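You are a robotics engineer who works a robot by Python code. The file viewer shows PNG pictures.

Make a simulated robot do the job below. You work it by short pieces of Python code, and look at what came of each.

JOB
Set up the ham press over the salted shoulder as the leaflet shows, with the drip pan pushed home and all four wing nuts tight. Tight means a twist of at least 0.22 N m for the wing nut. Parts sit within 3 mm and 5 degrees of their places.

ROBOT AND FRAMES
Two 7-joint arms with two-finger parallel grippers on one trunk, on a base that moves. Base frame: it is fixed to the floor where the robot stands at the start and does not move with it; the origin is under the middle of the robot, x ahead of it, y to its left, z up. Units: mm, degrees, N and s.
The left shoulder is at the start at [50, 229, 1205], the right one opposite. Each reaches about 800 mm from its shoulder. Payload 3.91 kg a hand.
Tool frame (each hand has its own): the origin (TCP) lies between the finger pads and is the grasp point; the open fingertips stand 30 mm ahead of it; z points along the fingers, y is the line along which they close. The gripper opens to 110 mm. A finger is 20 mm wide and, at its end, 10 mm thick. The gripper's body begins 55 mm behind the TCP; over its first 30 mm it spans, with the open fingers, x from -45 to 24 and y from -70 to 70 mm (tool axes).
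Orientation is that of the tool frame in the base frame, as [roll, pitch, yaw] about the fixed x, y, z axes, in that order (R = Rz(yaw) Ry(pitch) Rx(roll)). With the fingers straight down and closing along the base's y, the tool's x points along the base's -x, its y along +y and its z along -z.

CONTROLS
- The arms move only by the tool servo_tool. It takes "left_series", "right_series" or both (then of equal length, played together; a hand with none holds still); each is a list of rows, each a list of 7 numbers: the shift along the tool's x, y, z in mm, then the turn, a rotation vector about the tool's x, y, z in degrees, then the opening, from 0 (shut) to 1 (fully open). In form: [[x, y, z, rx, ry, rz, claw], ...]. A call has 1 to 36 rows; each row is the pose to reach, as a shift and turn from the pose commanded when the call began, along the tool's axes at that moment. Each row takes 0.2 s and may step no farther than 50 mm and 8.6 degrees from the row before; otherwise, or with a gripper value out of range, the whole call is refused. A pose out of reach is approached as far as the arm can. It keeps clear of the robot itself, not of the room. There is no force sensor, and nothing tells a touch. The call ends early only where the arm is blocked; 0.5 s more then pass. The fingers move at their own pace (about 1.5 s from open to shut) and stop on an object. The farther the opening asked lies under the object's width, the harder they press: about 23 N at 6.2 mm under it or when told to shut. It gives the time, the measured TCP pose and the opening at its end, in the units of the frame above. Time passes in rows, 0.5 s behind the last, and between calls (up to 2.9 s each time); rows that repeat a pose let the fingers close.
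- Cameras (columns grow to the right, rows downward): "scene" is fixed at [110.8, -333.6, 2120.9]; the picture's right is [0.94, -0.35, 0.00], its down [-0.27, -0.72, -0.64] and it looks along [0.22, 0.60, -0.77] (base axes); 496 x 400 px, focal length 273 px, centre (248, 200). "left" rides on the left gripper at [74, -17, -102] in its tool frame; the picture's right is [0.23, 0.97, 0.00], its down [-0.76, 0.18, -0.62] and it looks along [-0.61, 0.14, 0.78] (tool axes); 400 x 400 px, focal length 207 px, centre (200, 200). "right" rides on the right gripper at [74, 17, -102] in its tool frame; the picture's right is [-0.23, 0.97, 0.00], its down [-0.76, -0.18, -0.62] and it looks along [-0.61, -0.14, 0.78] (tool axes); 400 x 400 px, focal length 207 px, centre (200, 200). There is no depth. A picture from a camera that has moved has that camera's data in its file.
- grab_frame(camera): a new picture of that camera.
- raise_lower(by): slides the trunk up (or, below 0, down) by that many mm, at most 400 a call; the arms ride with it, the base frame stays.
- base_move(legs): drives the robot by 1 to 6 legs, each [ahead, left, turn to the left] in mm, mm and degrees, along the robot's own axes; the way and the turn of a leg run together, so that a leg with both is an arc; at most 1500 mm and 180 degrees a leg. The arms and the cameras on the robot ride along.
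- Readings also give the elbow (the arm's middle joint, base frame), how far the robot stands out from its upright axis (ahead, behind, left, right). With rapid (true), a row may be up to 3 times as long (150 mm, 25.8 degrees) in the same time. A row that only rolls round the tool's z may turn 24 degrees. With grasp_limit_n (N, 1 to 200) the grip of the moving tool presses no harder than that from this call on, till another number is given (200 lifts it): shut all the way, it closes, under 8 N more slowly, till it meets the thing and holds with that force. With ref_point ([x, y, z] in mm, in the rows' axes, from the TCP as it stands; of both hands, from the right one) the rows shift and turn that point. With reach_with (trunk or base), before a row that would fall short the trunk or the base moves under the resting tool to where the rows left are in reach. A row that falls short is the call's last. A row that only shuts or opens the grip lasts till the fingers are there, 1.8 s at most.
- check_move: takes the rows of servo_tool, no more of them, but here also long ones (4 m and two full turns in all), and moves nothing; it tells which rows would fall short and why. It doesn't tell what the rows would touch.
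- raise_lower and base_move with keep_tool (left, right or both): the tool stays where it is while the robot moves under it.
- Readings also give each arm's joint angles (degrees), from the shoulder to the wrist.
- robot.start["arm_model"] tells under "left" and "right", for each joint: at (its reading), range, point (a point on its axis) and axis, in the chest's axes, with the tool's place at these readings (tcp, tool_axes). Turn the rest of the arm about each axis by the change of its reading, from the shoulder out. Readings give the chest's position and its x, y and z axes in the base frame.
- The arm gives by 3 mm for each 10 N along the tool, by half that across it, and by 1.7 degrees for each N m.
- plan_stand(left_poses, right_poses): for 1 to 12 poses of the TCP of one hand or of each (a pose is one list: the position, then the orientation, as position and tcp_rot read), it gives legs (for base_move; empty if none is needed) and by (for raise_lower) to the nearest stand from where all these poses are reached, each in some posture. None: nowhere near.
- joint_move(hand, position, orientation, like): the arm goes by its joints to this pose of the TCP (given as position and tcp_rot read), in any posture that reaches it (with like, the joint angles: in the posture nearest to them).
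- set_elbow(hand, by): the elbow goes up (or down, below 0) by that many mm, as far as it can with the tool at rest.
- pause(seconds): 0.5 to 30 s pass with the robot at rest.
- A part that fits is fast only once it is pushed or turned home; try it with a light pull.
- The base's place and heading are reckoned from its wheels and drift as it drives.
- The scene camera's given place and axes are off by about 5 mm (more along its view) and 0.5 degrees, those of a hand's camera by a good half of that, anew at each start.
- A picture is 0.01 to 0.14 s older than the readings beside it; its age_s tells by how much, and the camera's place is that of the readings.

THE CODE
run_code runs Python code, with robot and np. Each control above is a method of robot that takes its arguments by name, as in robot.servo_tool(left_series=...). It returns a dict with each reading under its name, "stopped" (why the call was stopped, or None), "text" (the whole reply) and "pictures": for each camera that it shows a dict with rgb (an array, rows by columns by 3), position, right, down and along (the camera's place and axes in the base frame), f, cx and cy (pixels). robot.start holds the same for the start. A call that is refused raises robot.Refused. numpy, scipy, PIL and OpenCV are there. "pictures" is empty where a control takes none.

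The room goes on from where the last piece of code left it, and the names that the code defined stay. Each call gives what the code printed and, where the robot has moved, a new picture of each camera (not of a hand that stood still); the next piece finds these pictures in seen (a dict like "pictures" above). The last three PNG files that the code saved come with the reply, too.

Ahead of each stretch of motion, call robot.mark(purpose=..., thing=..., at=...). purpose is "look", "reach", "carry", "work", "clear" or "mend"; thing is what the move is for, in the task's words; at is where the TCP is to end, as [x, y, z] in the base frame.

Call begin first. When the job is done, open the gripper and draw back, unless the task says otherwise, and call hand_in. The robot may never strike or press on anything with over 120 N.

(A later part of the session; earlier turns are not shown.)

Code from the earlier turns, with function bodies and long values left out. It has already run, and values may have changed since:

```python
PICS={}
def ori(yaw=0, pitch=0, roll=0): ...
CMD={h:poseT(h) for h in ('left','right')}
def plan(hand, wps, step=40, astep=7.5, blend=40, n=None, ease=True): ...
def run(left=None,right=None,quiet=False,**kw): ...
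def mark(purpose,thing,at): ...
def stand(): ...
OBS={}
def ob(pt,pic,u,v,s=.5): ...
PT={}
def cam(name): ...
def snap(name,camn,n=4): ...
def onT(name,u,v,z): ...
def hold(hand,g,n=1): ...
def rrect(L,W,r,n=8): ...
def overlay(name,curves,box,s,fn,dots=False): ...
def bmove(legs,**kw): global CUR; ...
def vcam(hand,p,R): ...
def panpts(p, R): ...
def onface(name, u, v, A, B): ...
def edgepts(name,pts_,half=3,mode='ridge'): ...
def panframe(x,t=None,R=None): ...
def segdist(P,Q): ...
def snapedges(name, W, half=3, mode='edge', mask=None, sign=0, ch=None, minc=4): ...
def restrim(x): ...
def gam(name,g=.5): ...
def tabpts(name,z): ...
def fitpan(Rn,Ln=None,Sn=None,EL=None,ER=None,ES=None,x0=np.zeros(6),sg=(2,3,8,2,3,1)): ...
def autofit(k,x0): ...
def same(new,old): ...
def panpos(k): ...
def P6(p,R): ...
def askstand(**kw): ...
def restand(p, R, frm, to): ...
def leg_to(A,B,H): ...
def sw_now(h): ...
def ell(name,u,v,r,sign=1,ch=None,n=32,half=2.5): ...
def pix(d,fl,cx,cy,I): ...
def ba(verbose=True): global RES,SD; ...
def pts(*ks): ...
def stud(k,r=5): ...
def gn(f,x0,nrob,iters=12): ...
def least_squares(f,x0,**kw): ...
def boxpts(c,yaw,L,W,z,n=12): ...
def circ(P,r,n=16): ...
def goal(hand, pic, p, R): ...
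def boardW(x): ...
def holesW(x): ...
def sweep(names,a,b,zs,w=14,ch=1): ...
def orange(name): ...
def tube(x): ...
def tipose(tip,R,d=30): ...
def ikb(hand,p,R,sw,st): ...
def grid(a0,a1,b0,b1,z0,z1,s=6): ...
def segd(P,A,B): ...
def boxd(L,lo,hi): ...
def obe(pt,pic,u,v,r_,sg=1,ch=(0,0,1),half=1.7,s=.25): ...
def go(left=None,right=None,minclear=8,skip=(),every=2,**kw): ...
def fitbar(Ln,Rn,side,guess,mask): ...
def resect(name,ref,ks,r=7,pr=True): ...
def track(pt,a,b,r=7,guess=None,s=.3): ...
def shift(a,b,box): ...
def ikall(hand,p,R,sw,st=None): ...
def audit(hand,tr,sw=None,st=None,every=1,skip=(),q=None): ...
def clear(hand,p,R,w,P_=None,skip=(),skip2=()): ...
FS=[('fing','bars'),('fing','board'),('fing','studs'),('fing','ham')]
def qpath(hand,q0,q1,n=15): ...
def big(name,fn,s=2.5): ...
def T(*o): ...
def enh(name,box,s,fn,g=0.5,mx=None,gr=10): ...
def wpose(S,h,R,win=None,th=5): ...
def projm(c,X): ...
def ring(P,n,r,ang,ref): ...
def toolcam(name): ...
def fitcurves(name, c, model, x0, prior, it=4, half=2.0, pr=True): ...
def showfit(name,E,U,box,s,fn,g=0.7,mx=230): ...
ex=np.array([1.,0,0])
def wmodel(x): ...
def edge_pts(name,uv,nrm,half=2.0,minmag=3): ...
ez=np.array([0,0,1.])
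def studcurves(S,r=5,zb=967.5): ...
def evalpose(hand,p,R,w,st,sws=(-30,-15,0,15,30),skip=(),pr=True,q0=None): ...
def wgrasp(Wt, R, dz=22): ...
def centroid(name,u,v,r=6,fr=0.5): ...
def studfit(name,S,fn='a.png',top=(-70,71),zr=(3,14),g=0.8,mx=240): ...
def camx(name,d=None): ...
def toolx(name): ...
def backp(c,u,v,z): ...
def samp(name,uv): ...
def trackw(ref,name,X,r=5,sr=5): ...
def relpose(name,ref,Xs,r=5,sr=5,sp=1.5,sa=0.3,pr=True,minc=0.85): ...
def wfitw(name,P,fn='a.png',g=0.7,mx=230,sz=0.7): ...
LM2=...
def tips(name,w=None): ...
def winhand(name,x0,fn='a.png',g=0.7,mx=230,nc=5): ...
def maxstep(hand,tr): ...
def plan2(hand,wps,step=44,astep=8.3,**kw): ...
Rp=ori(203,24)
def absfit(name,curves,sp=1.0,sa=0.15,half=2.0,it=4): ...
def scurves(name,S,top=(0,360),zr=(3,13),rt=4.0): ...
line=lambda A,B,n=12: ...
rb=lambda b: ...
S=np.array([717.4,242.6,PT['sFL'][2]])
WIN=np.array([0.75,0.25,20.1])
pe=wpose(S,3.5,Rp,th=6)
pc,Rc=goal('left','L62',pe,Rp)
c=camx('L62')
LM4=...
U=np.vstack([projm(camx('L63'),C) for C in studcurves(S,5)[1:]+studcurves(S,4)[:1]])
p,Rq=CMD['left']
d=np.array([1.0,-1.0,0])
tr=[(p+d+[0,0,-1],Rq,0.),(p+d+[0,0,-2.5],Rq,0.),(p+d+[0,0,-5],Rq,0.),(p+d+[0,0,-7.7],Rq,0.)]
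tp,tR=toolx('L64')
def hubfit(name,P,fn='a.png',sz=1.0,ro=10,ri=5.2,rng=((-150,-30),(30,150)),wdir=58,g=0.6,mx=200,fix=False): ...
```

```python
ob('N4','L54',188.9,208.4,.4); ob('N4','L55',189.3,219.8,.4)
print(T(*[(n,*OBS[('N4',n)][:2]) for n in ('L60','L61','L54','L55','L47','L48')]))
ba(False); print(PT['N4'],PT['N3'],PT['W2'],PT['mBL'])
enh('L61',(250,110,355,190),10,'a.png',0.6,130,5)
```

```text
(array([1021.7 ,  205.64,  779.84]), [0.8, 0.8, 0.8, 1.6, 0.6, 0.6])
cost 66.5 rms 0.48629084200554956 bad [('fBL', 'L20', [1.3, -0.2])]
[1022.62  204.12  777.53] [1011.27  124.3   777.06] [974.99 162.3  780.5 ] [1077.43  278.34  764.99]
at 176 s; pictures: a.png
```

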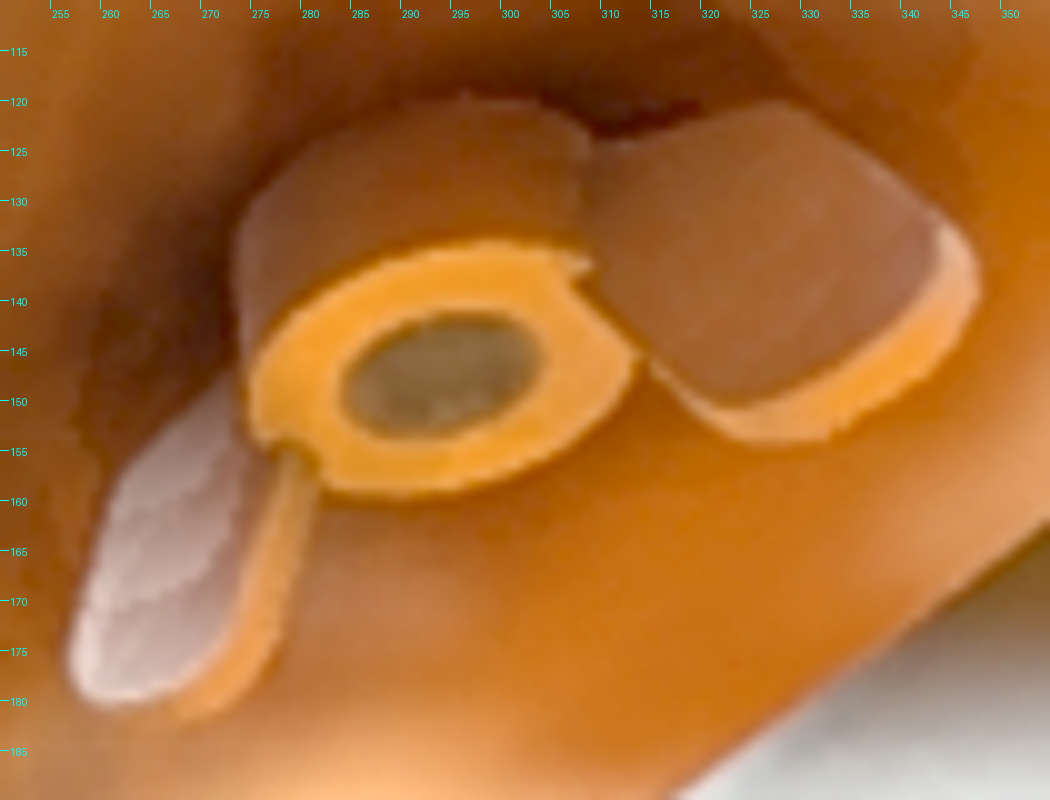

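```python
c=camx('L61'); Hc=backp(c,293.9,147.84,777.5)[0]; print(Hc)
def onplane(c,uv,P,n):
    uv=np.array(uv,float); d=np.array(c['along'])+np.outer((uv[:,0]-200)/c['f'],c['right'])+np.outer((uv[:,1]-200)/c['f'],c['down'])
    t=((P-c['position'])@n)/(d@n); return c['position']+d*t[:,None]
w1=[(309,124.5),(315,123.7),(324,120.3),(328,120),(332,121.7),(342.5,130.5),(344,134.5),(342.5,139.5),(333,146.5),(325,150.3),(321,150),(316,146),(306,138)]
w2=[(273,147.5),(262,157),(259.5,165),(256.8,175),(258,179),(262,180.5),(268,178.5),(272.5,174),(275,164),(278,156)]
for ang in (57,60,63):
    e=np.array([np.cos(np.radians(ang)),np.sin(np.radians(ang)),0]); n=np.cross(ez,e)
    print(ang)
    for w_ in (w1,w2):
        Q=onplane(c,w_,Hc+n*2,n)-Hc; print([(round(q@e,1),round(q[2],1)) for q in Q].__repr__().replace('np.float64',''))
# hub base
for z in (-10,-11,-12): 
    Q=backp(c,[273.5,280,290,298,305],[134,124.5,120.5,119.5,120.7],777.5+z)-Hc; print(z,np.hypot(Q[:,0],Q[:,1]).round(1))
```

```text
[1022.75  204.02  777.5 ]
57
[((10.5), (-8.4)), ((13.4), (-6.8)), ((17.6), (-5.8)), ((19.3), (-4.7)), ((20.7), (-2.4)), ((23.6), (5.7)), ((23.7), (8.3)), ((22.6), (10.6)), ((18.4), (12.1)), ((14.9), (12.2)), ((13.3), (11.0)), ((11.6), (7.4)), ((7.8), (-0.6))]
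[((-11.3), (-6.1)), ((-19.3), (-3.3)), ((-21.4), (1.8)), ((-23.6), (8.3)), ((-22.9), (11.5)), ((-20.2), (13.8)), ((-16.2), (14.2)), ((-13.1), (12.5)), ((-11.0), (6.5)), ((-8.7), (2.0))]
60
[((10.8), (-7.9)), ((13.7), (-6.1)), ((18.0), (-4.9)), ((19.6), (-3.7)), ((21.0), (-1.3)), ((24.0), (6.8)), ((24.0), (9.3)), ((23.0), (11.6)), ((18.8), (12.9)), ((15.3), (12.9)), ((13.6), (11.6)), ((11.9), (7.9)), ((8.0), (-0.2))]
[((-11.6), (-6.7)), ((-19.9), (-4.3)), ((-22.1), (0.7)), ((-24.5), (7.2)), ((-23.7), (10.5)), ((-20.9), (13.0)), ((-16.6), (13.5)), ((-13.5), (12.0)), ((-11.3), (6.0)), ((-8.9), (1.6))]
63
[((11.2), (-7.2)), ((14.1), (-5.3)), ((18.4), (-3.9)), ((20.1), (-2.6)), ((21.5), (-0.2)), ((24.4), (7.9)), ((24.5), (10.4)), ((23.4), (12.6)), ((19.2), (13.7)), ((15.7), (13.5)), ((14.0), (12.2)), ((12.2), (8.5)), ((8.3), (0.2))]
[((-11.9), (-7.3)), ((-20.6), (-5.4)), ((-22.9), (-0.4)), ((-25.4), (6.0)), ((-24.6), (9.4)), ((-21.6), (12.0)), ((-17.2), (12.8)), ((-13.8), (11.4)), ((-11.6), (5.5)), ((-9.1), (1.1))]
-10 [10.4 11.3 10.9 10.8 10.7]
-11 [10.1 10.5 10.  10.  10.1]
-12 [10.   9.7  9.   9.1  9.5]
at 176 s; pictures: none, as the robot has not moved
```

```python
N4=np.array([1022.7,204.1,777.3])
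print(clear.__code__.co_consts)
for pit,rol in [(0,0),(0,6),(0,-6),(0,10),(0,-10),(4,0),(4,6),(4,-6),(8,0)]:
    R_=ori(240.5,pit,rol); print(pit,rol,(-R_[:,2]).round(2))
    evalpose('left',N4-[0,0,9]-R_[:,2]*30,R_,32,stand(),sws=(20,))
```

```text
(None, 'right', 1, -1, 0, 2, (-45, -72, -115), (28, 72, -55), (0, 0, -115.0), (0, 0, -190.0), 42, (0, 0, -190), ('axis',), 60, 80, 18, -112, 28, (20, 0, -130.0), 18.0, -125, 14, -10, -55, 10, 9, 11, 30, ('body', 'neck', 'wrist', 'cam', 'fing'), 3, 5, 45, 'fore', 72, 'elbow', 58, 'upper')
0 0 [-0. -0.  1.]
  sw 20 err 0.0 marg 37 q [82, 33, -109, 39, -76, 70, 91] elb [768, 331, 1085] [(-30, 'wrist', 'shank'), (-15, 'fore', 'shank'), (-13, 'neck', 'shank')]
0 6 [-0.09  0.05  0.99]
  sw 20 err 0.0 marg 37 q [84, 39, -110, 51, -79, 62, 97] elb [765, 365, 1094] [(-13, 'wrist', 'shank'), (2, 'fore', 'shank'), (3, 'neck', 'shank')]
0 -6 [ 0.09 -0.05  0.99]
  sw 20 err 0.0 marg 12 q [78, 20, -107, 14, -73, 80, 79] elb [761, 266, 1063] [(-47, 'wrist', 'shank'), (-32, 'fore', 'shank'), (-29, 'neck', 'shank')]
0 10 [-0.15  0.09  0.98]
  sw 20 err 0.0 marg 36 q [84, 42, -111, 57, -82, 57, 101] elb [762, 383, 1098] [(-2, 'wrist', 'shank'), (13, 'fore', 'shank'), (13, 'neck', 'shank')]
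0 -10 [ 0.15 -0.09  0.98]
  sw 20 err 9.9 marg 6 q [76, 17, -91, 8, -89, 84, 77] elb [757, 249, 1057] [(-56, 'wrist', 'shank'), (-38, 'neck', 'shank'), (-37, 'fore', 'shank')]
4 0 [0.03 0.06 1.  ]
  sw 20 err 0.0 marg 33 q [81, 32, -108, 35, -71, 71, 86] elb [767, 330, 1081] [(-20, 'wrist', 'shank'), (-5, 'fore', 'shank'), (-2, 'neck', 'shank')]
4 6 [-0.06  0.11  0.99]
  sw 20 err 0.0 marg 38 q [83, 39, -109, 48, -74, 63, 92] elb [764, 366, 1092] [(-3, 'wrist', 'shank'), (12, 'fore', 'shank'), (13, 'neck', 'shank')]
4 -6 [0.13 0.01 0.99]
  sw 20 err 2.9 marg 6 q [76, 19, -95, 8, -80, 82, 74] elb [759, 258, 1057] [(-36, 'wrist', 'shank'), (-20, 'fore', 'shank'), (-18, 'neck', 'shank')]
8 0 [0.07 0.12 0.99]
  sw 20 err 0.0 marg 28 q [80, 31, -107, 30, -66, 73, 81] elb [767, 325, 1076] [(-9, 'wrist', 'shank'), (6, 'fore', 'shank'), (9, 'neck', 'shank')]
at 176 s; pictures: none, as the robot has not moved
```

```python
for yaw,pit in [(260,13),(260,16),(250,16),(266,14)]:
    R_=ori(yaw,pit); print(yaw,pit)
    evalpose('left',N4-[0,0,8]-R_[:,2]*30,R_,32,stand(),sws=(10,25))
for yaw in (260,215,170,125,80):
    R_=ori(yaw,15); print(yaw); evalpose('left',PT['sBL']+[0,0,3]-R_[:,2]*30,R_,20,stand(),sws=(-10,5),skip=FS)
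```

```text
260 13
  sw 10 err 0.0 marg 35 q [77, 37, -96, 37, -72, 70, 101] elb [762, 357, 1068] [(14, 'wrist', 'shank'), (20, 'body', 'wall'), (29, 'fore', 'shank')]
  sw 25 err 0.0 marg 34 q [82, 36, -113, 37, -57, 66, 99] elb [766, 350, 1087] [(14, 'wrist', 'shank'), (20, 'body', 'wall'), (29, 'fore', 'shank')]
260 16
  sw 10 err 0.0 marg 34 q [76, 38, -95, 36, -69, 70, 98] elb [761, 360, 1066] [(17, 'body', 'wall'), (24, 'wrist', 'shank'), (29, 'wrist', 'wall')]
  sw 25 err 0.0 marg 34 q [82, 37, -113, 36, -53, 66, 96] elb [765, 353, 1084] [(17, 'body', 'wall'), (24, 'wrist', 'shank'), (29, 'wrist', 'wall')]
250 16
  sw 10 err 0.0 marg 24 q [76, 33, -95, 26, -67, 75, 84] elb [763, 334, 1062] [(9, 'body', 'wall'), (18, 'wrist', 'shank'), (19, 'wrist', 'wall')]
  sw 25 err 0.0 marg 24 q [80, 32, -112, 26, -52, 72, 82] elb [766, 330, 1074] [(9, 'body', 'wall'), (18, 'wrist', 'shank'), (19, 'wrist', 'wall')]
266 14
  sw 10 err 0.0 marg 38 q [77, 39, -96, 40, -72, 68, 108] elb [760, 368, 1069] [(19, 'wrist', 'shank'), (23, 'body', 'wall'), (34, 'fore', 'shank')]
  sw 25 err 0.0 marg 33 q [83, 38, -114, 40, -57, 63, 105] elb [765, 361, 1090] [(19, 'wrist', 'shank'), (23, 'body', 'wall'), (34, 'fore', 'shank')]
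260
  sw -10 err 0.0 marg 22 q [84, 75, -70, 108, -77, 93, 140] elb [676, 535, 1126] [(69, 'elbow', 'wall'), (83, 'upper', 'wall'), (87, 'body', 'studs')]
  sw 5 err 0.0 marg 24 q [130, 74, -123, 108, -68, 81, 136] elb [665, 538, 1186] [(66, 'elbow', 'wall'), (80, 'upper', 'wall'), (87, 'body', 'studs')]
215
  sw -10 err 0.0 marg 12 q [87, 68, -74, 99, -74, 103, 95] elb [703, 505, 1128] [(87, 'body', 'studs'), (96, 'body', 'bars'), (99, 'elbow', 'wall')]
  sw 5 err 0.0 marg 23 q [117, 67, -111, 99, -64, 92, 91] elb [694, 509, 1185] [(87, 'body', 'studs'), (95, 'elbow', 'wall'), (96, 'body', 'bars')]
170
  sw -10 err 0.0 marg 2 q [88, 61, -75, 95, -77, 113, 54] elb [726, 473, 1130] [(88, 'body', 'studs'), (96, 'body', 'bars'), (105, 'fing', 'shank')]
  sw 5 err 0.0 marg 13 q [111, 61, -105, 95, -68, 102, 50] elb [718, 477, 1184] [(88, 'body', 'studs'), (96, 'body', 'bars'), (105, 'fing', 'shank')]
125
  sw -10 err 0.0 marg -3 q [88, 57, -75, 98, -85, 118, 14] elb [736, 455, 1128] [(87, 'body', 'studs'), (94, 'body', 'bars'), (96, 'body', 'board')]
  sw 5 err 0.0 marg 8 q [109, 57, -102, 98, -77, 107, 12] elb [728, 460, 1184] [(87, 'body', 'studs'), (94, 'body', 'bars'), (96, 'body', 'board')]
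80
  sw -10 err 0.0 marg -3 q [87, 58, -73, 108, -94, 118, -27] elb [733, 462, 1126] [(88, 'body', 'studs'), (94, 'body', 'bars'), (105, 'body', 'board')]
  sw 5 err 0.0 marg 10 q [110, 59, -102, 108, -85, 105, -27] elb [723, 468, 1186] [(88, 'body', 'studs'), (94, 'body', 'bars'), (105, 'body', 'board')]
at 176 s; pictures: none, as the robot has not moved
```

```python
p,Rq=CMD['left']; p1=p+[0,0.3,-2.8]
mark('carry','washer',p1)
r=run(left=[(p1,Rq,0.),(p1,Rq,0.37)],quiet=True)
Rg=ori(264,14); zt=Rg[:,2]
def ngrasp(Ht,R,up=3.2):  # Ht: hub top centre; tip centre `up` above the nut's base; hub mid height on the tool axis
    M=np.array(Ht)-[0,0,4.0]
    return M-R[:,2]*(30-(7.0-up)/abs(R[2,2]))
pg=ngrasp(N4,Rg)
tr=plan2('left',[(p1+[10,4,42],Rq,0.37),(np.array([850,268,1062.]),ori(228,20),0.33),(np.array([985,290,1010.]),ori(255,14),0.29),(pg-zt*130+[-4,16,0],Rg,0.29),(pg-zt*30,Rg,0.29)],blend=65)
mark('reach','wing nut',pg)
r=go(left=tr,skip=FS)
snap('L65','left',n=6)
x=hubfit('L65',N4,wdir=60.5,fix=True,ri=5.3); print(x[:3]-N4)
```

```text
left joint margin 17 end q [ 75.  42. -84.  43. -82.  75. 108.] elbow [ 758.  381. 1068.] [(18, ('body', 'shank'), [1023.0, 236.0, 872.0]), (21, ('body', 'wall'), [1024.0, 218.0, 828.0]), (25, ('wrist', 'shank'), [1024.0, 218.0, 828.0]), (33, ('wrist', 'wall'), [1024.0, 218.0, 828.0])]
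t 179.8 stopped None base [317.47 127.53] -25.7 chest z 1127.3 out [654.0, 295.0, 501.0, 590.0]
left [1024.96  218.42  829.  ] [-179.9   14.2   84. ] w 32.0 elb [ 764.59  380.16 1097.8 ] q [83.8, 41.5, -105.0, 43.9, -64.9, 68.8, 106.5]
right [ 505.33 -376.34 1054.7 ] [ 179.7    6.3 -144.4] w 48.8 elb [ 200.99 -403.92 1160.3 ] q [113.6, 78.6, -94.6, 109.9, -75.8, 100.4, 152.2]
left err [0.85 0.83 1.28] [-0.19, 0.12, -0.02]
fit [1024.29  204.35  778.19   10.      5.4 ] sd [0.07 0.86 0.99 0.05 0.07] rms 0.3 n 52 / 56
[1.59 0.25 0.89]
at 180 s; pictures: scene, left, a.png
```

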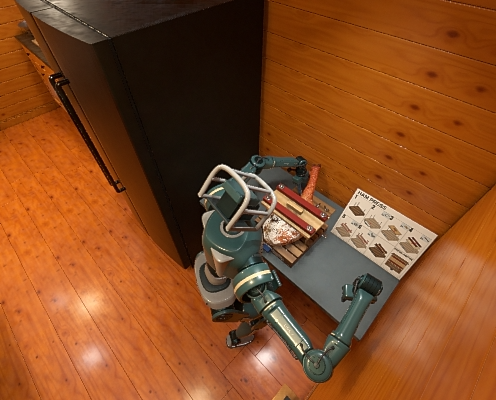

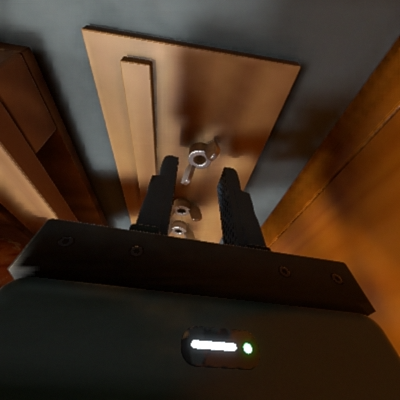

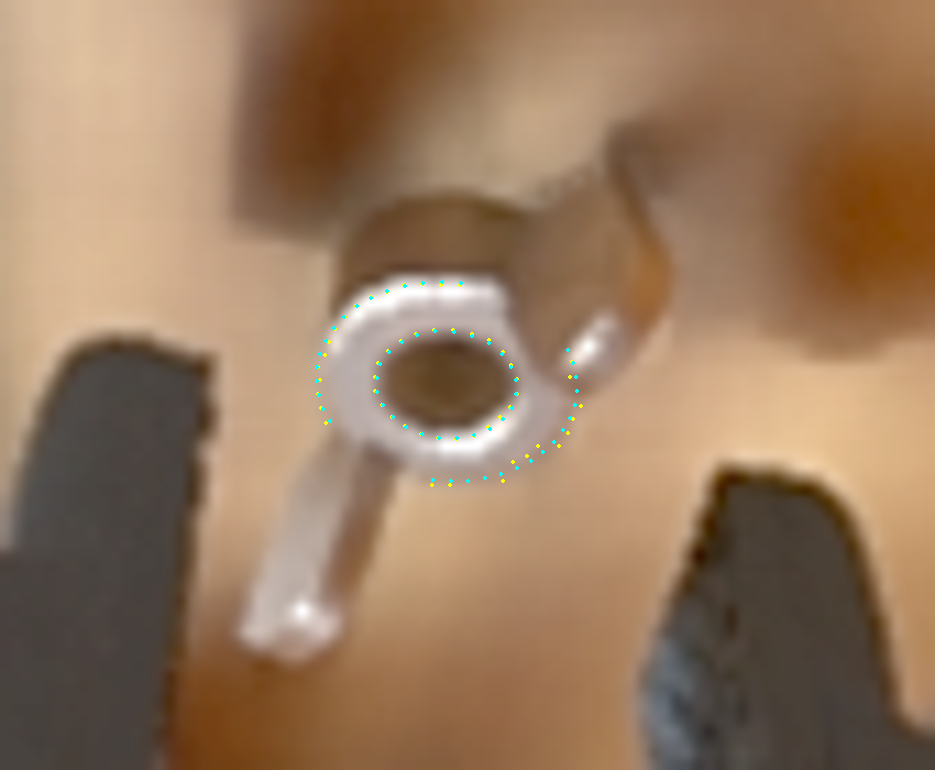

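```python
relpose('L65','L54',[LM2[i] for i in (0,1,2,6)])
x=hubfit('L65',N4,wdir=60.5,fix=True,ri=5.3,sz=.3,fn=None); Nn=x[:3]; print(Nn)
def goalx(hand,pic,p,R,k=1.0):
    tp,tR=toolx(pic); pc,Rc=CMD[hand]
    from scipy.spatial.transform import Rotation as Rot_
    dr=Rot_.from_matrix(Rc@tR.T).as_rotvec()
    return p+k*(pc-tp), Rot_.from_rotvec(k*dr).as_matrix()@R
pg=ngrasp(Nn,Rg)
pc,Rc=goalx('left','L65',pg,Rg); print(pg,pc)
tr=plan('left',[(pc,Rc,0.29)],step=15)+[(pc,Rc,0.29),(pc,Rc,0.)]
mark('reach','wing nut',pc)
r=run(left=tr,quiet=True)
snap('L66','left',n=6)
relpose('L66','L65',[LM2[i] for i in (0,1,2,6)])
tp,tR=toolx('L66'); print(tp,PICS['L66']['w'],tR.T@(Nn-tp))
enh('L66',(150,130,250,220),10,'a.png',0.6,200)
```

```text
L65 corr [-2.25 -0.27  0.53 -0.15 -0.42 -0.11] sd [0.36 0.37 0.43 0.33 0.3  0.13]
   res [(np.float64(0.96), [0.1, 0.4]), (np.float64(0.94), [0.1, 0.1]), (np.float64(0.97), [-0.6, -0.3]), (np.float64(0.95), [0.0, -0.2])]
fit [1022.42  202.82  777.45   10.03    5.45] sd [0.07 0.31 0.35 0.05 0.07] rms 0.31 n 52 / 56
[1022.42  202.82  777.45]
[1023.07  209.09  798.76] [1024.51  208.95  797.06]
L66 corr [-0.11 -0.1   0.45  0.06 -0.64 -0.16] sd [0.19 0.18 0.38 0.29 0.24 0.09]
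   res [(np.float64(0.99), [0.2, -0.2]), (np.float64(0.99), [0.0, -0.0]), (np.float64(0.99), [-0.0, 0.0]), (np.float64(0.98), [-0.2, 0.3])]
[1024.85  207.97  799.52] 17.7 [ 0.04 -2.03 22.7 ]
at 182 s; pictures: scene, left, a.png
```

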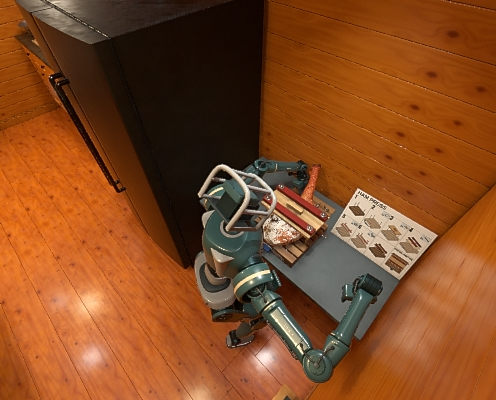

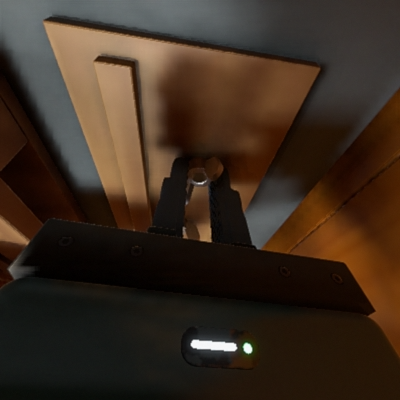

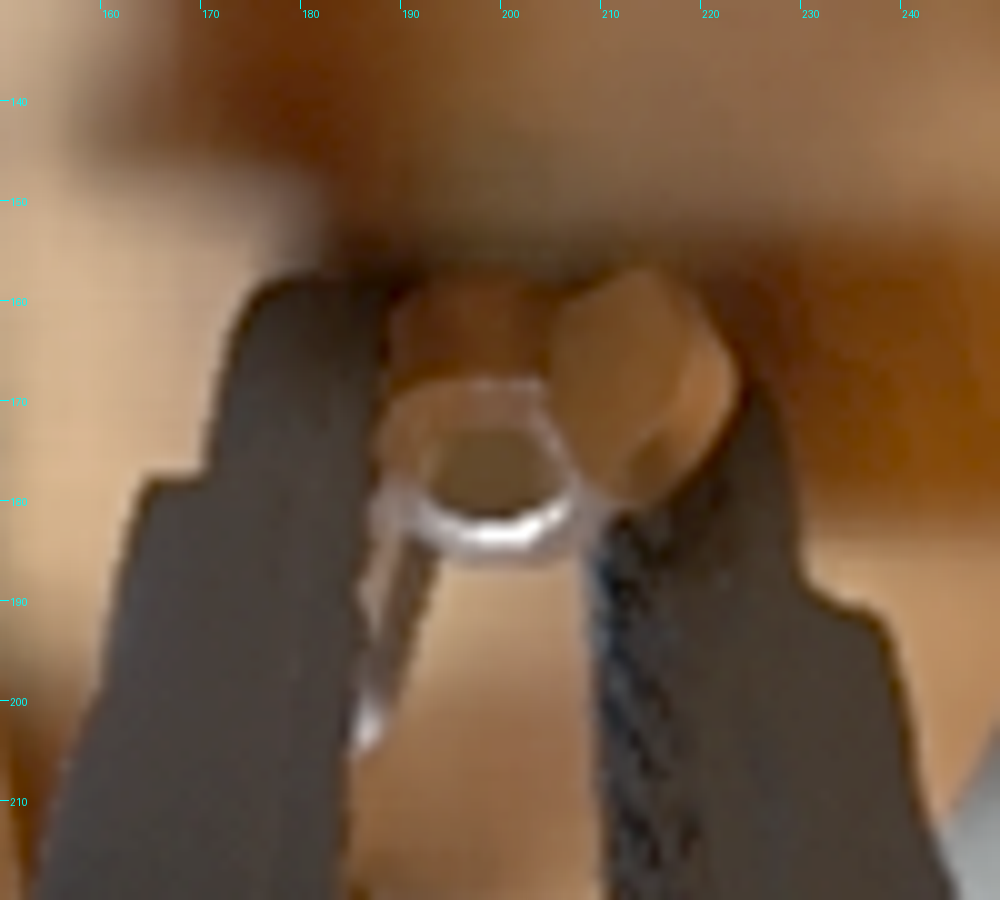

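```python
p,Rq=CMD['left']; tp,tR=toolx('L66')
NIN=np.array([0.04,0,22.7]); N0=tp+tR@NIN; print(N0)
off=p-tp
Nt=np.array([1019.,250,777.4]); d=Nt-N0; d[2]=0
tr=[(p+d*0.12+[0,0,3],Rq,0.),(p+d*0.55+[0,0,4.5],Rq,0.),(p+d*0.93+[0,0,2.5],Rq,0.),(p+d+[0,0,-0.3],Rq,0.),(p+d+[0,0,-0.3],Rq,0.),(p+d+[0,0,-0.3],Rq,0.28)]
for f in (0.3,0.65,1.0):
    R_=ori(264-22*f,14*(1-f)); tr.append((ngrasp(Nt,R_,up=3.8-1.6*f)+off,R_,0.28))
print(maxstep('left',tr))
mark('carry','wing nut',tr[-1][0])
r=go(left=tr)
snap('L67','left',n=6)
relpose('L67','L54',[LM2[i] for i in (0,1,2,6)])
x=hubfit('L67',Nt,wdir=60.5,fix=True,ri=5.3,sz=.3); Nn=x[:3]
tp,tR=toolx('L67'); print(tp,PICS['L67']['w'],tR.T@(Nn-tp))
```

```text
[1024.43  202.6   777.47]
(np.float64(20.570911040297926), np.float64(9.124902636824611))
left joint margin 37 end q [  81.   41. -105.   45.  -80.   70.   92.] elbow [ 762.  374. 1084.] [(15, ('wrist', 'shank'), [1019.0, 251.0, 796.0]), (20, ('body', 'wall'), [1024.0, 215.0, 800.0]), (30, ('fore', 'shank'), [1019.0, 251.0, 796.0]), (33, ('neck', 'shank'), [1019.0, 251.0, 796.0])]
Traceback (most recent call last):
  File "code158", line 11, in <module>
    r=go(left=tr)
  File "code65", line 14, in go
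    return run(left=left,right=right,**kw)
  File "code8", line 46, in run
    r=upd(robot.servo_tool(**{h+'_series':rows(h,t[i:i+36]) for h,t in trs.items()},**kw))
          ~~~~~~~~~~~~~~~~^^^^^^^^^^^^^^^^^^^^^^^^^^^^^^^^^^^^^^^^^^^^^^^^^^^^^^^^^^^^^^^
Refused: row 8 steps farther than a row can; nothing moved
at 182 s; pictures: scene
```

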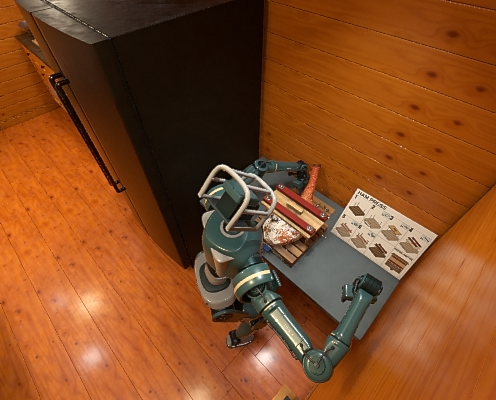

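```python
p,Rq=CMD['left']
Nt=np.array([1019.,254,777.4]); d=Nt-N0; d[2]=0
tr=[(p+d*0.12+[0,0,3],Rq,0.),(p+d*0.55+[0,0,4.5],Rq,0.),(p+d*0.93+[0,0,2.5],Rq,0.),(p+d+[0,0,-0.3],Rq,0.),(p+d+[0,0,-0.3],Rq,0.28)]
for f in (0.2,0.5,0.8,1.0):
    R_=ori(264-22*f,14*(1-f)); tr.append((ngrasp(Nt,R_,up=3.8-1.6*f)+off,R_,0.28))
print(maxstep('left',tr))
mark('carry','wing nut',tr[-1][0])
r=go(left=tr)
snap('L67','left',n=6)
relpose('L67','L54',[LM2[i] for i in (0,1,2,6)])
x=hubfit('L67',Nt,wdir=60.5,fix=True,ri=5.3,sz=.3); Nn=x[:3]
tp,tR=toolx('L67'); print(tp,PICS['L67']['w'],tR.T@(Nn-tp))
```

```text
(np.float64(22.27638401325507), np.float64(7.821795721620771))
left joint margin 37 end q [  81.   41. -105.   45.  -80.   70.   91.] elbow [ 762.  377. 1084.] [(19, ('wrist', 'shank'), [1019.0, 255.0, 796.0]), (20, ('body', 'wall'), [1024.0, 215.0, 800.0]), (33, ('wrist', 'wall'), [1024.0, 215.0, 800.0]), (34, ('fore', 'shank'), [1019.0, 255.0, 796.0])]
t 184.4 stopped None base [317.47 127.53] -25.7 chest z 1130.1 out [635.0, 295.0, 520.0, 591.0]
left [1019.16  253.92  797.8 ] [-179.8   -0.1   62.1] w 30.7 elb [ 760.93  367.54 1096.  ] q [83.5, 39.8, -112.3, 44.8, -74.2, 68.2, 90.5]
right [ 505.07 -376.44 1054.3 ] [ 179.7    6.3 -144.4] w 48.8 elb [ 201.18 -404.23 1160.4 ] q [113.3, 78.8, -94.8, 110.2, -76.0, 99.9, 152.1]
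left err [ 0.5  -1.06  1.65] [0.18, 0.13, 0.1]
L67 corr [ 0.12  0.39  1.11 -0.04 -0.6  -0.06] sd [0.35 0.24 0.36 0.3  0.51 0.24]
   res [(np.float64(0.97), [0.8, -0.1]), (np.float64(0.89), [0.1, -0.0]), (np.float64(0.98), [-0.7, 0.1]), (np.float64(0.89), [-0.1, 0.1])]
fit [1018.74  253.99  777.45    9.99    5.52] sd [0.08 0.19 0.29 0.04 0.08] rms 0.34 n 52 / 56
[1019.22  254.67  798.64] 30.7 [-0.96 -0.24 21.18]
at 184 s; pictures: scene, left, a.png
```

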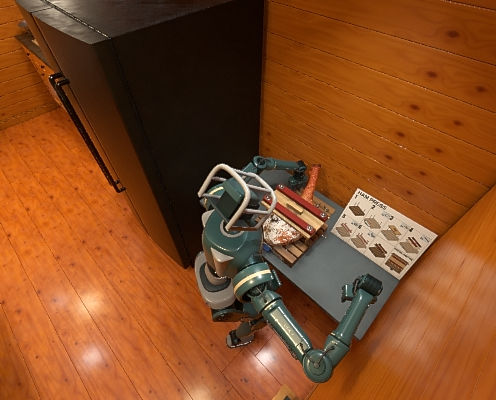

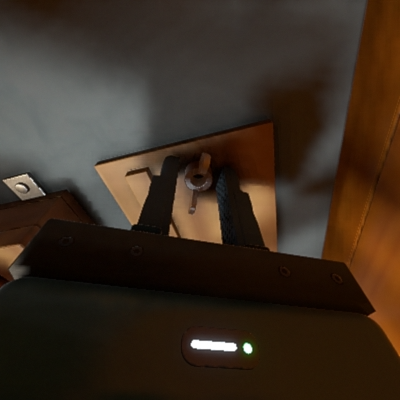

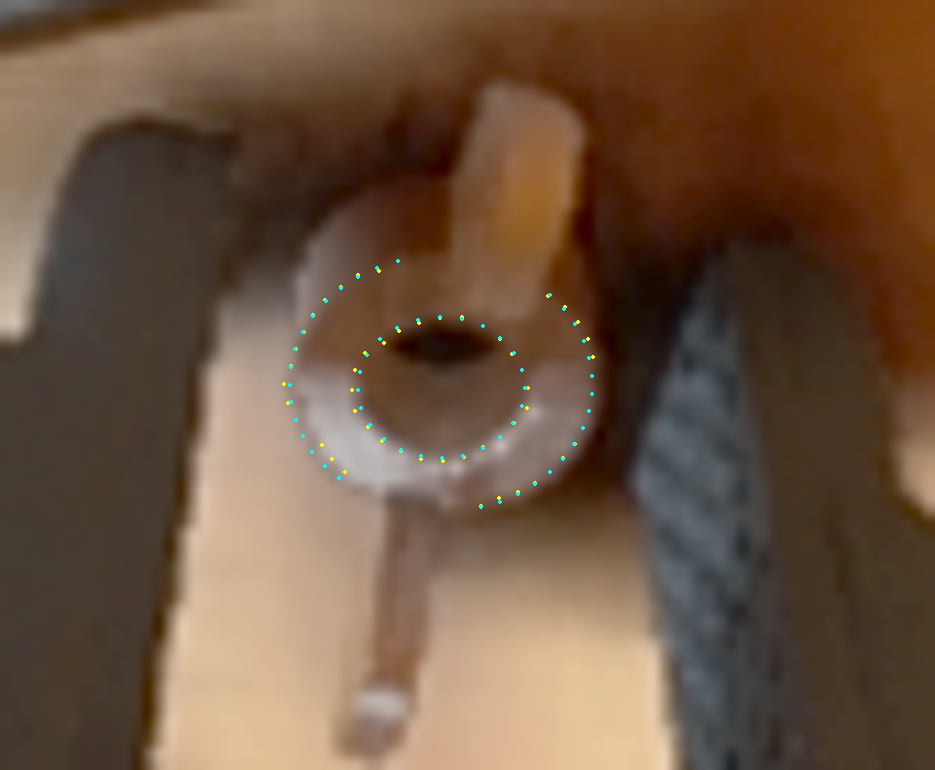

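```python
p,Rq=CMD['left']; p1=p+Rq@np.array([-0.9,-0.2,0.2])
mark('reach','wing nut',p1)
r=run(left=[(p1,Rq,0.28),(p1,Rq,0.)],quiet=True)
snap('L68','left',n=8)
WP=np.array([(8.5,11),(11.5,18.5),(13.5,22.5),(15,23.9),(19,24),(21.3,23.5),(23.2,22.3),(24.2,20),(24,18),(22,11.5),(20,6.5),(10,3.5)])
def nutcurves(P,n,ang,ref=ex):
    n=n/np.linalg.norm(n); e1=ref-n*(ref@n); e1/=np.linalg.norm(e1); e2=np.cross(n,e1); a=np.radians(ang)
    e=e1*np.cos(a)+e2*np.sin(a); s=np.cross(n,e); B=P-n*11
    out=[ring(P,n,10,np.arange(0,360,12.),ref),ring(P,n,5.4,np.arange(0,360,20.),ref),ring(B,n,10,np.arange(-80,81,12.),ref)]
    for sg in (1,-1):
        for t in (2,-2): out.append(B+np.outer(WP[:,0],e*sg)+np.outer(WP[:,1],n)+s*t)
    return out
def nutfit(name,x0,fn='a.png',g=0.6,mx=200,tilt=0.02,half=1.8):
    c=toolcam(name)
    def m(x):
        P=x[:3]; n=np.array([x[3],x[4],-1.]); n/=np.linalg.norm(n); a=x[5]
        return [ring(P,n,5.4,np.arange(0,360,15.),ex),ring(P,n,10,np.arange(115,165,8.),ex),ring(P,n,10,np.arange(195,246,8.),ex),ring(P-n*11,n,10,np.arange(-60,-14,8.),ex),ring(P-n*11,n,10,np.arange(20,61,8.),ex)]
    x,E,U=fitcurves(name,c,m,x0,[(3,x0[3],tilt),(4,x0[4],.01),(5,x0[5],1),(1,x0[1],.15)],half=half)
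    U=projm(c,np.vstack(nutcurves(x[:3],np.array([x[3],x[4],-1.]),x[5])))
    if fn: showfit(name,E,U,(165,135,235,225),11,fn,g,mx)
    return x
relpose('L68','L67',[LM2[i] for i in (0,1,2,5)])
tp,tR=toolx('L68'); print(tp,PICS['L68']['w'],tR.T@(Nn-tp))
x=nutfit('L68',[-0.3,0.1,21.2,0,0,0])
```

```text
L68 corr [-0.54  0.27  0.86 -0.02 -0.43 -0.06] sd [0.18 0.22 0.32 0.29 0.17 0.09]
   res [(np.float64(1.0), [-0.1, -0.1]), (np.float64(0.99), [0.1, 0.1]), (np.float64(1.0), [-0.1, -0.1]), (np.float64(0.99), [0.1, 0.1])]
[1018.65  254.09  798.15] 18.9 [-0.14 -0.04 20.7 ]
fit [-1.03  0.63 22.34 -0.01  0.    0.  ] sd [0.43 0.14 0.69 0.01 0.01 1.  ] rms 0.44 n 45 / 50
at 185 s; pictures: scene, left, a.png
```

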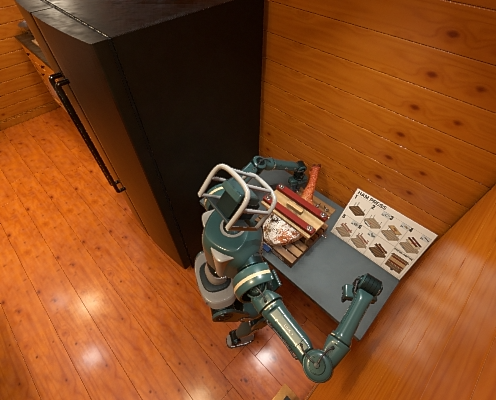

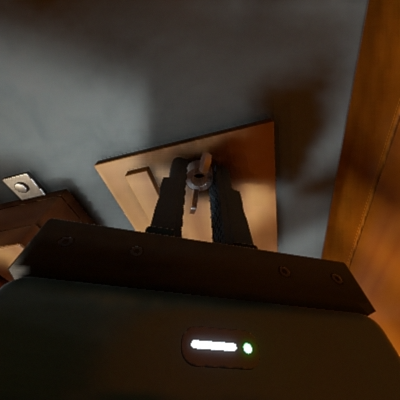

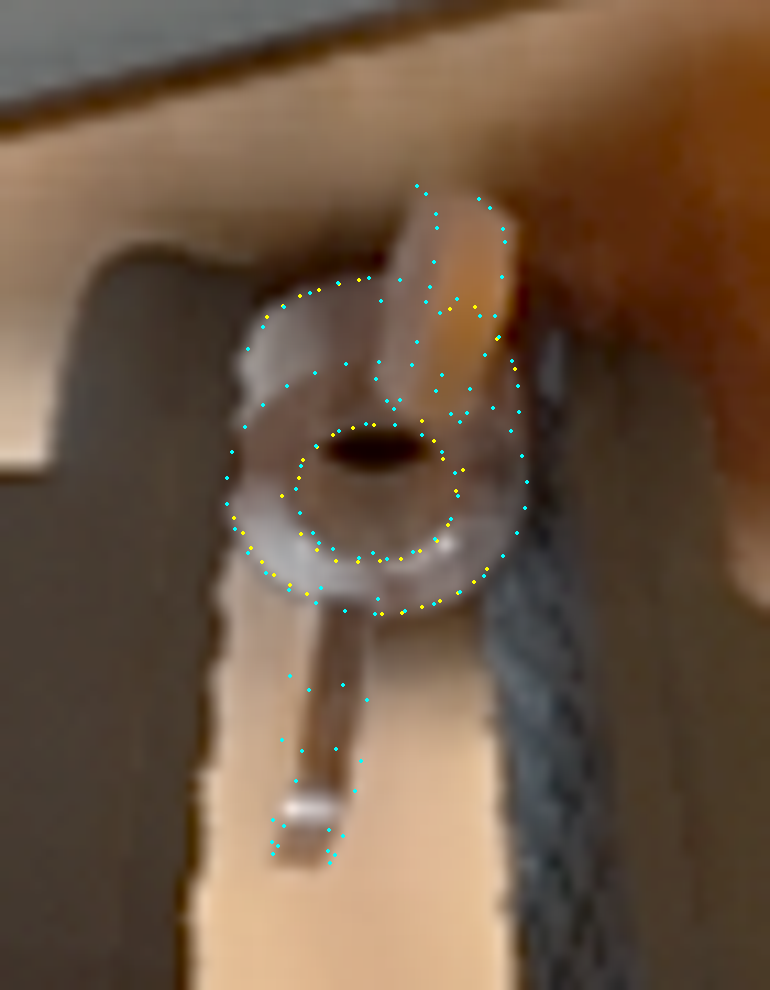

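```python
NIN=np.array([-0.2,0.3,20.9])
def npose(S,h,R,nin=None):  # nut base h above the stud top
    nin=NIN if nin is None else nin
    return S+np.array([0,0,h+11])-R@nin
S=PT['sBL'].copy()
for yaw in (280,-50): evalpose('left',npose(S,0,ori(yaw,0)),ori(yaw,0),20,stand(),sws=(-10,0,10),skip=FS)
Rp=ori(278,0); pe=npose(S,33,Rp)
p0,R0_=CMD['left']
tr=plan2('left',[(p0+[-4,14,90],R0_,0.),(np.array([965,282,1010.]),ori(255,0),0.),(pe+[35,8,14],ori(275,0),0.),(pe,Rp,0.)],blend=60)
print(len(tr)); audit('left',tr[6:],sw=0)
mark('carry','wing nut',pe)
r=go(left=tr)
snap('L69','left',n=8)
x=nutfit('L69',[-0.2,0.3,20.9,0,0,0],'b.png')
S1=studfit('L69',S,top=(-100,101),zr=(2,8)); print(S1-S)
```

```text
sw -10 err 0.0 marg 4 q [87, 67, -72, 109, -86, 105, 168] elb [707, 503, 1130] [(88, 'body', 'studs'), (102, 'elbow', 'wall'), (103, 'body', 'bars')]
  sw 0 err 0.0 marg 5 q [108, 68, -98, 109, -81, 96, 167] elb [700, 508, 1170] [(88, 'body', 'studs'), (97, 'elbow', 'wall'), (103, 'body', 'bars')]
  sw 10 err 0.0 marg 7 q [127, 65, -121, 109, -75, 88, 165] elb [691, 506, 1210] [(88, 'body', 'studs'), (99, 'elbow', 'wall'), (103, 'body', 'bars')]
  sw -10 err 0.0 marg 10 q [87, 67, -72, 109, -86, 105, -162] elb [707, 503, 1130] [(88, 'body', 'studs'), (102, 'elbow', 'wall'), (103, 'body', 'bars')]
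  sw 0 err 0.0 marg 9 q [108, 68, -98, 109, -81, 96, -163] elb [700, 508, 1170] [(88, 'body', 'studs'), (97, 'elbow', 'wall'), (103, 'body', 'bars')]
  sw 10 err 0.0 marg 7 q [127, 65, -121, 109, -75, 88, -165] elb [691, 506, 1210] [(88, 'body', 'studs'), (99, 'elbow', 'wall'), (103, 'body', 'bars')]
11
left joint margin 7 end q [ 115.   66. -100.  107.  -77.   99.  165.] elbow [ 699.  505. 1187.] [(36, ('fing', 'studs'), [834.0, 241.0, 1049.0]), (51, ('fing', 'bars'), [834.0, 241.0, 1049.0]), (76, ('fing', 'board'), [906.0, 262.0, 1043.0]), (87, ('body', 'shank'), [941.0, 273.0, 1020.0])]
left joint margin 4 end q [ 147.   57. -143.  107.  -63.   82.  158.] elbow [ 671.  491. 1274.] [(10, ('body', 'shank'), [1012.0, 267.0, 877.0]), (21, ('wrist', 'shank'), [1017.0, 256.0, 810.0]), (29, ('body', 'wall'), [1017.0, 256.0, 810.0]), (36, ('fing', 'studs'), [834.0, 241.0, 1049.0])]
t 188.0 stopped None base [317.47 127.53] -25.7 chest z 1126.8 out [477.0, 295.0, 571.0, 590.0]
left [ 835.13  241.96 1049.9 ] [-179.8    0.4   97.8] w 18.9 elb [ 692.86  507.8  1201.6 ] q [123.8, 65.5, -110.6, 106.7, -73.9, 95.8, 162.9]
right [ 505.42 -376.38 1054.6 ] [ 179.7    6.3 -144.4] w 48.8 elb [ 198.47 -407.05 1159.  ] q [113.6, 78.6, -94.6, 109.9, -75.7, 100.4, 152.2]
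left err [0.87 0.67 0.52] [-0.42, 0.14, -0.2]
fit [-0.01  0.33 20.2   0.    0.    0.  ] sd [0.35 0.09 0.54 0.01 0.01 1.  ] rms 0.29 n 48 / 50
fit [834.41 242.78   4.66] sd [0.11 0.28 0.18] rms 0.38 n 26 / 29
[-0.18  1.64  0.  ]
at 188 s; pictures: scene, left, b.png, a.png
```

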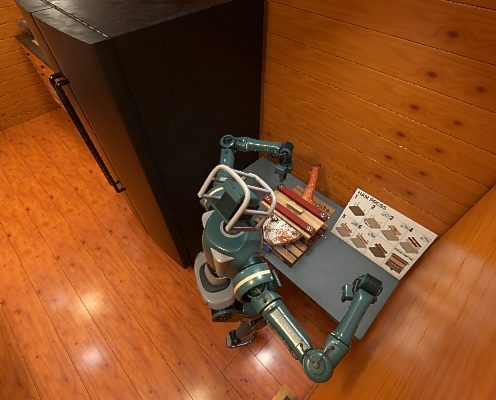

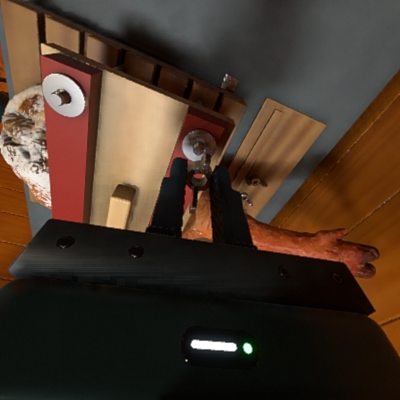

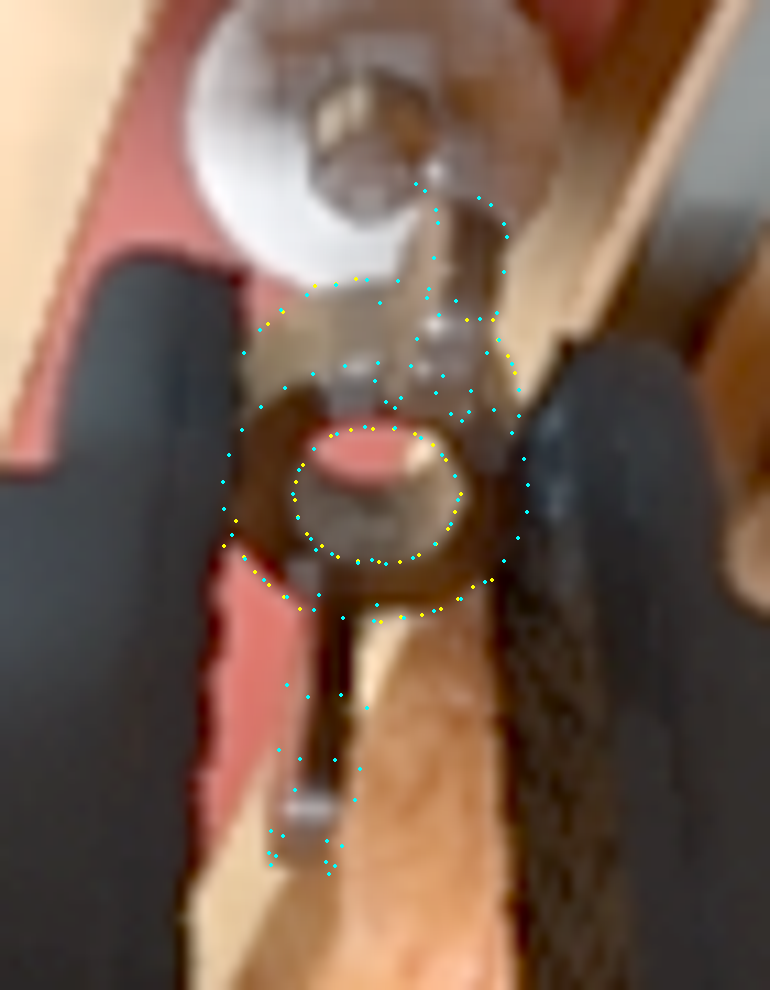

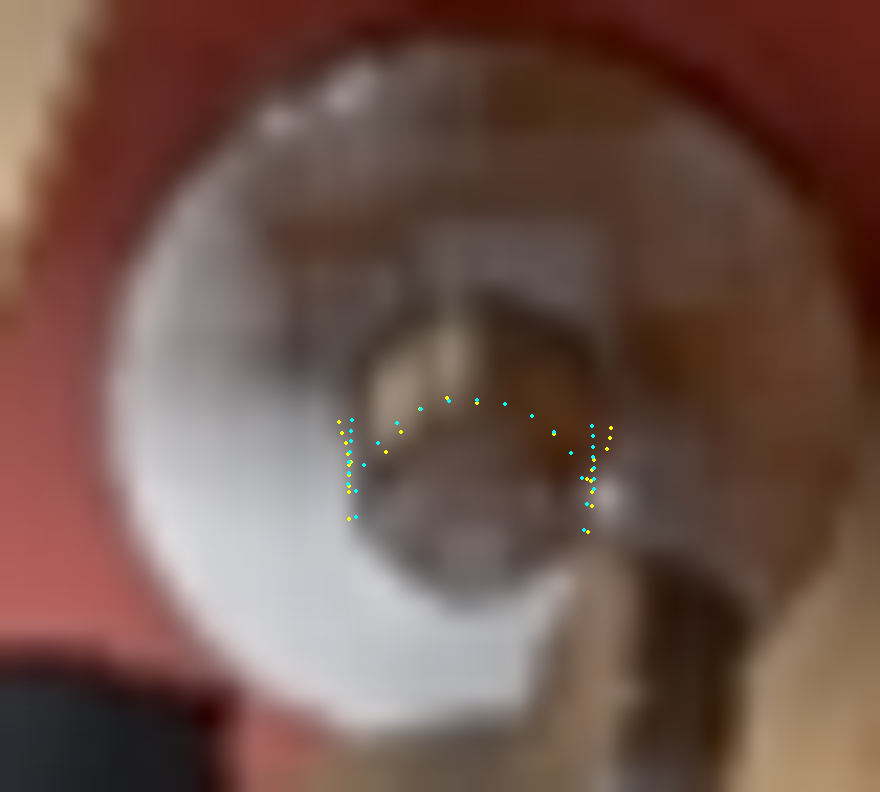

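```python
def studfit2(name,S,fn='a.png',arc=(100,261),near=False,g=0.8,mx=240,half=1.8):
    c=camx(name); ref=np.array(c['position'])-S; ref[2]=0; ref/=np.linalg.norm(ref); side=np.cross(ez,ref)
    zs=np.arange(1.5,6.1,1.)
    def m(x):
        P=np.r_[x[:2],S[2]]
        return [P+side*5-np.outer(zs,ez),P-side*5-np.outer(zs,ez),ring(P-[0,0,1],ez,5,np.arange(arc[0],arc[1],10.),ref)]+([ring(P,ez,4,np.arange(-60,61,15.),ref)] if near else [])
    x,E,U=fitcurves(name,c,m,[S[0],S[1]],[(0,S[0],2),(1,S[1],2)],half=half)
    u,v=projm(c,S)[0].astype(int)
    if fn: showfit(name,E,U,(u-20,v-24,u+20,v+12),22,fn,g,mx)
    return np.r_[x[:2],S[2]]
def wring(name,S,z=973.5,arcs=((0,360),),fn=None,sz=1.0):
    c=camx(name); ref=np.array(c['position'])-S; ref[2]=0; ref/=np.linalg.norm(ref)
    x,E,U=fitcurves(name,c,lambda x:[ring(x,ez,16,np.arange(a,b,6.),ref) for a,b in arcs],[S[0],S[1],z],[(2,z,sz)],half=2.5)
    u,v=projm(c,x)[0].astype(int)
    if fn: showfit(name,E,U,(u-32,v-32,u+32,v+32),13,fn,0.8,240)
    return x
S1=studfit2('L69',S); print(S1-S)
print(wring('L69',S,arcs=((60,160),(200,300)),fn='b.png')-S)
print(wring('L69',PT['sFL'],arcs=((70,290),),fn='c.png')-PT['sFL'])
print(studfit2('L69',PT['sFL'],fn=None)-PT['sFL'])
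```

```text
fit [834.3  242.95] sd [0.08 0.11] rms 0.2 n 27 / 27
[-0.28  1.82  0.  ]
fit [835.97 240.65 970.68] sd [0.15 0.43 0.82] rms 0.26 n 32 / 34
[  1.39  -0.48 -13.8 ]
fit [717.33 242.17 969.91] sd [0.39 0.32 0.67] rms 0.26 n 37 / 37
[ -1.25  -0.5  -14.56]
fit [719.02 244.08] sd [0.12 0.11] rms 0.4 n 26 / 27
[0.45 1.41 0.  ]
at 188 s; pictures: a.png, b.png, c.png
```

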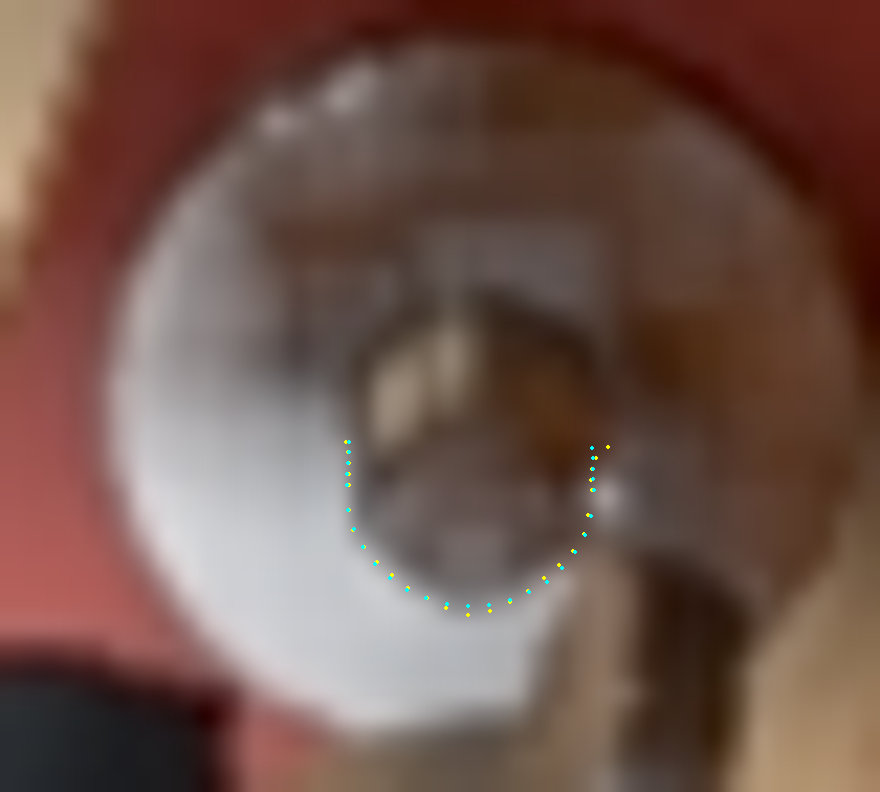

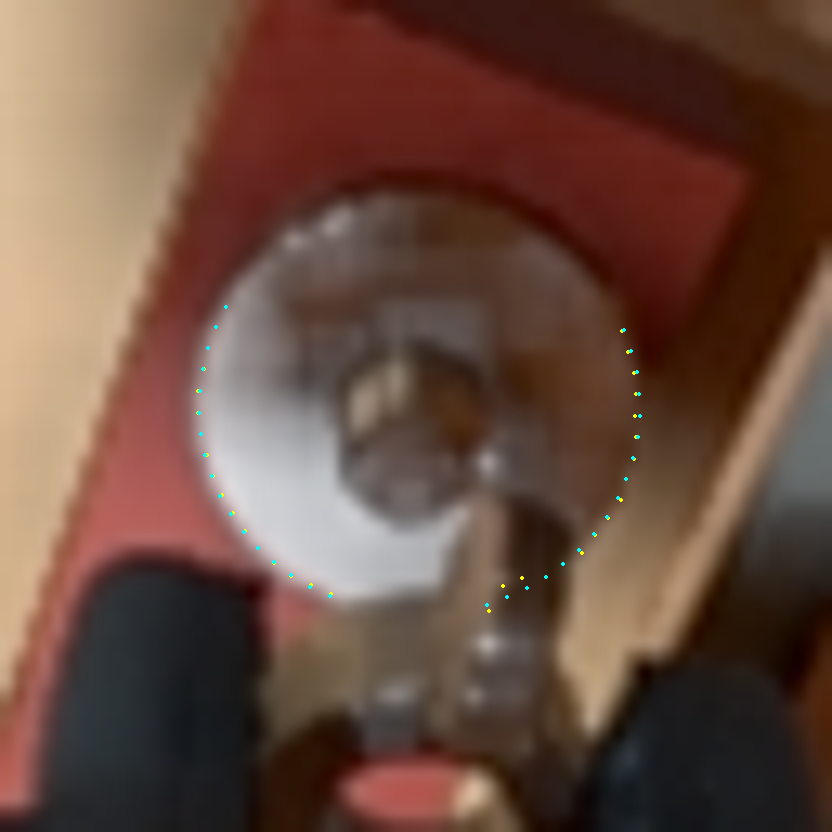

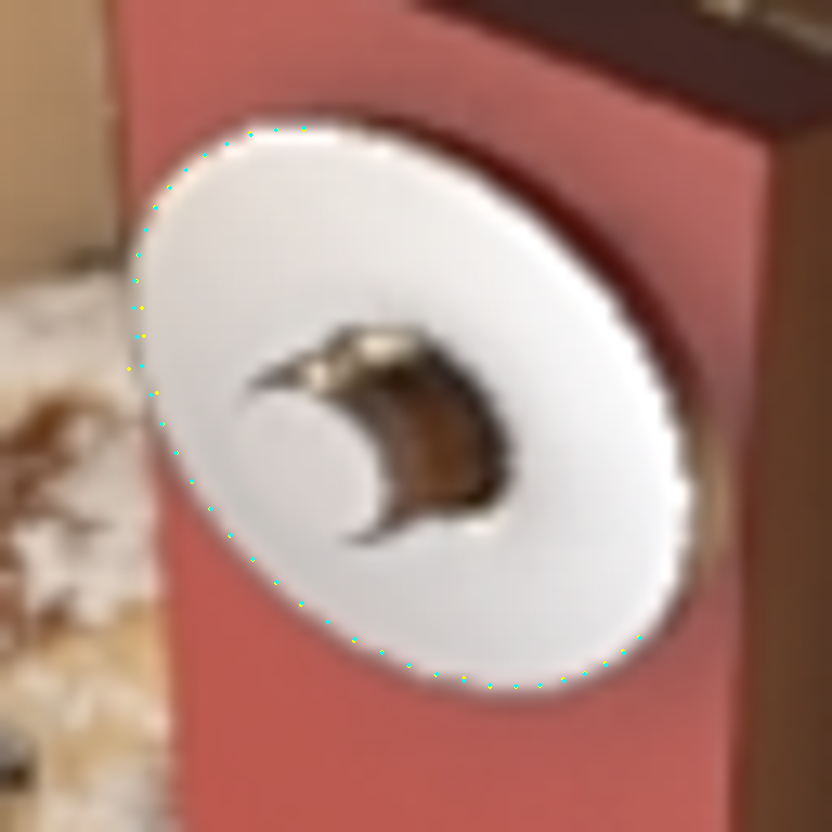

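```python
NIN=np.array([-0.15,0.3,20.6]); S=np.array([834.4,242.3,983.1])
pe=npose(S,3.5,Rp)
pc,Rc=goalx('left','L69',pe,Rp,k=0.7)
tr=plan('left',[(pc,Rc,0.)],step=14)
mark('carry','wing nut',pc)
r=run(left=tr,quiet=True)
snap('L70','left',n=8)
enh('L69',(20,0,340,230),3,'b.png',0.7,230,20)
enh('L70',(20,0,340,230),3,'a.png',0.7,230,20)
tp,tR=toolx('L70'); print(tp, pc, tp+tR@NIN-[0,0,11]-S)
```

```text
[ 834.22  242.27 1019.88] [ 833.34  241.82 1018.06] [ 0.12 -0.12  5.18]
at 189 s; pictures: scene, left, b.png, a.png
```

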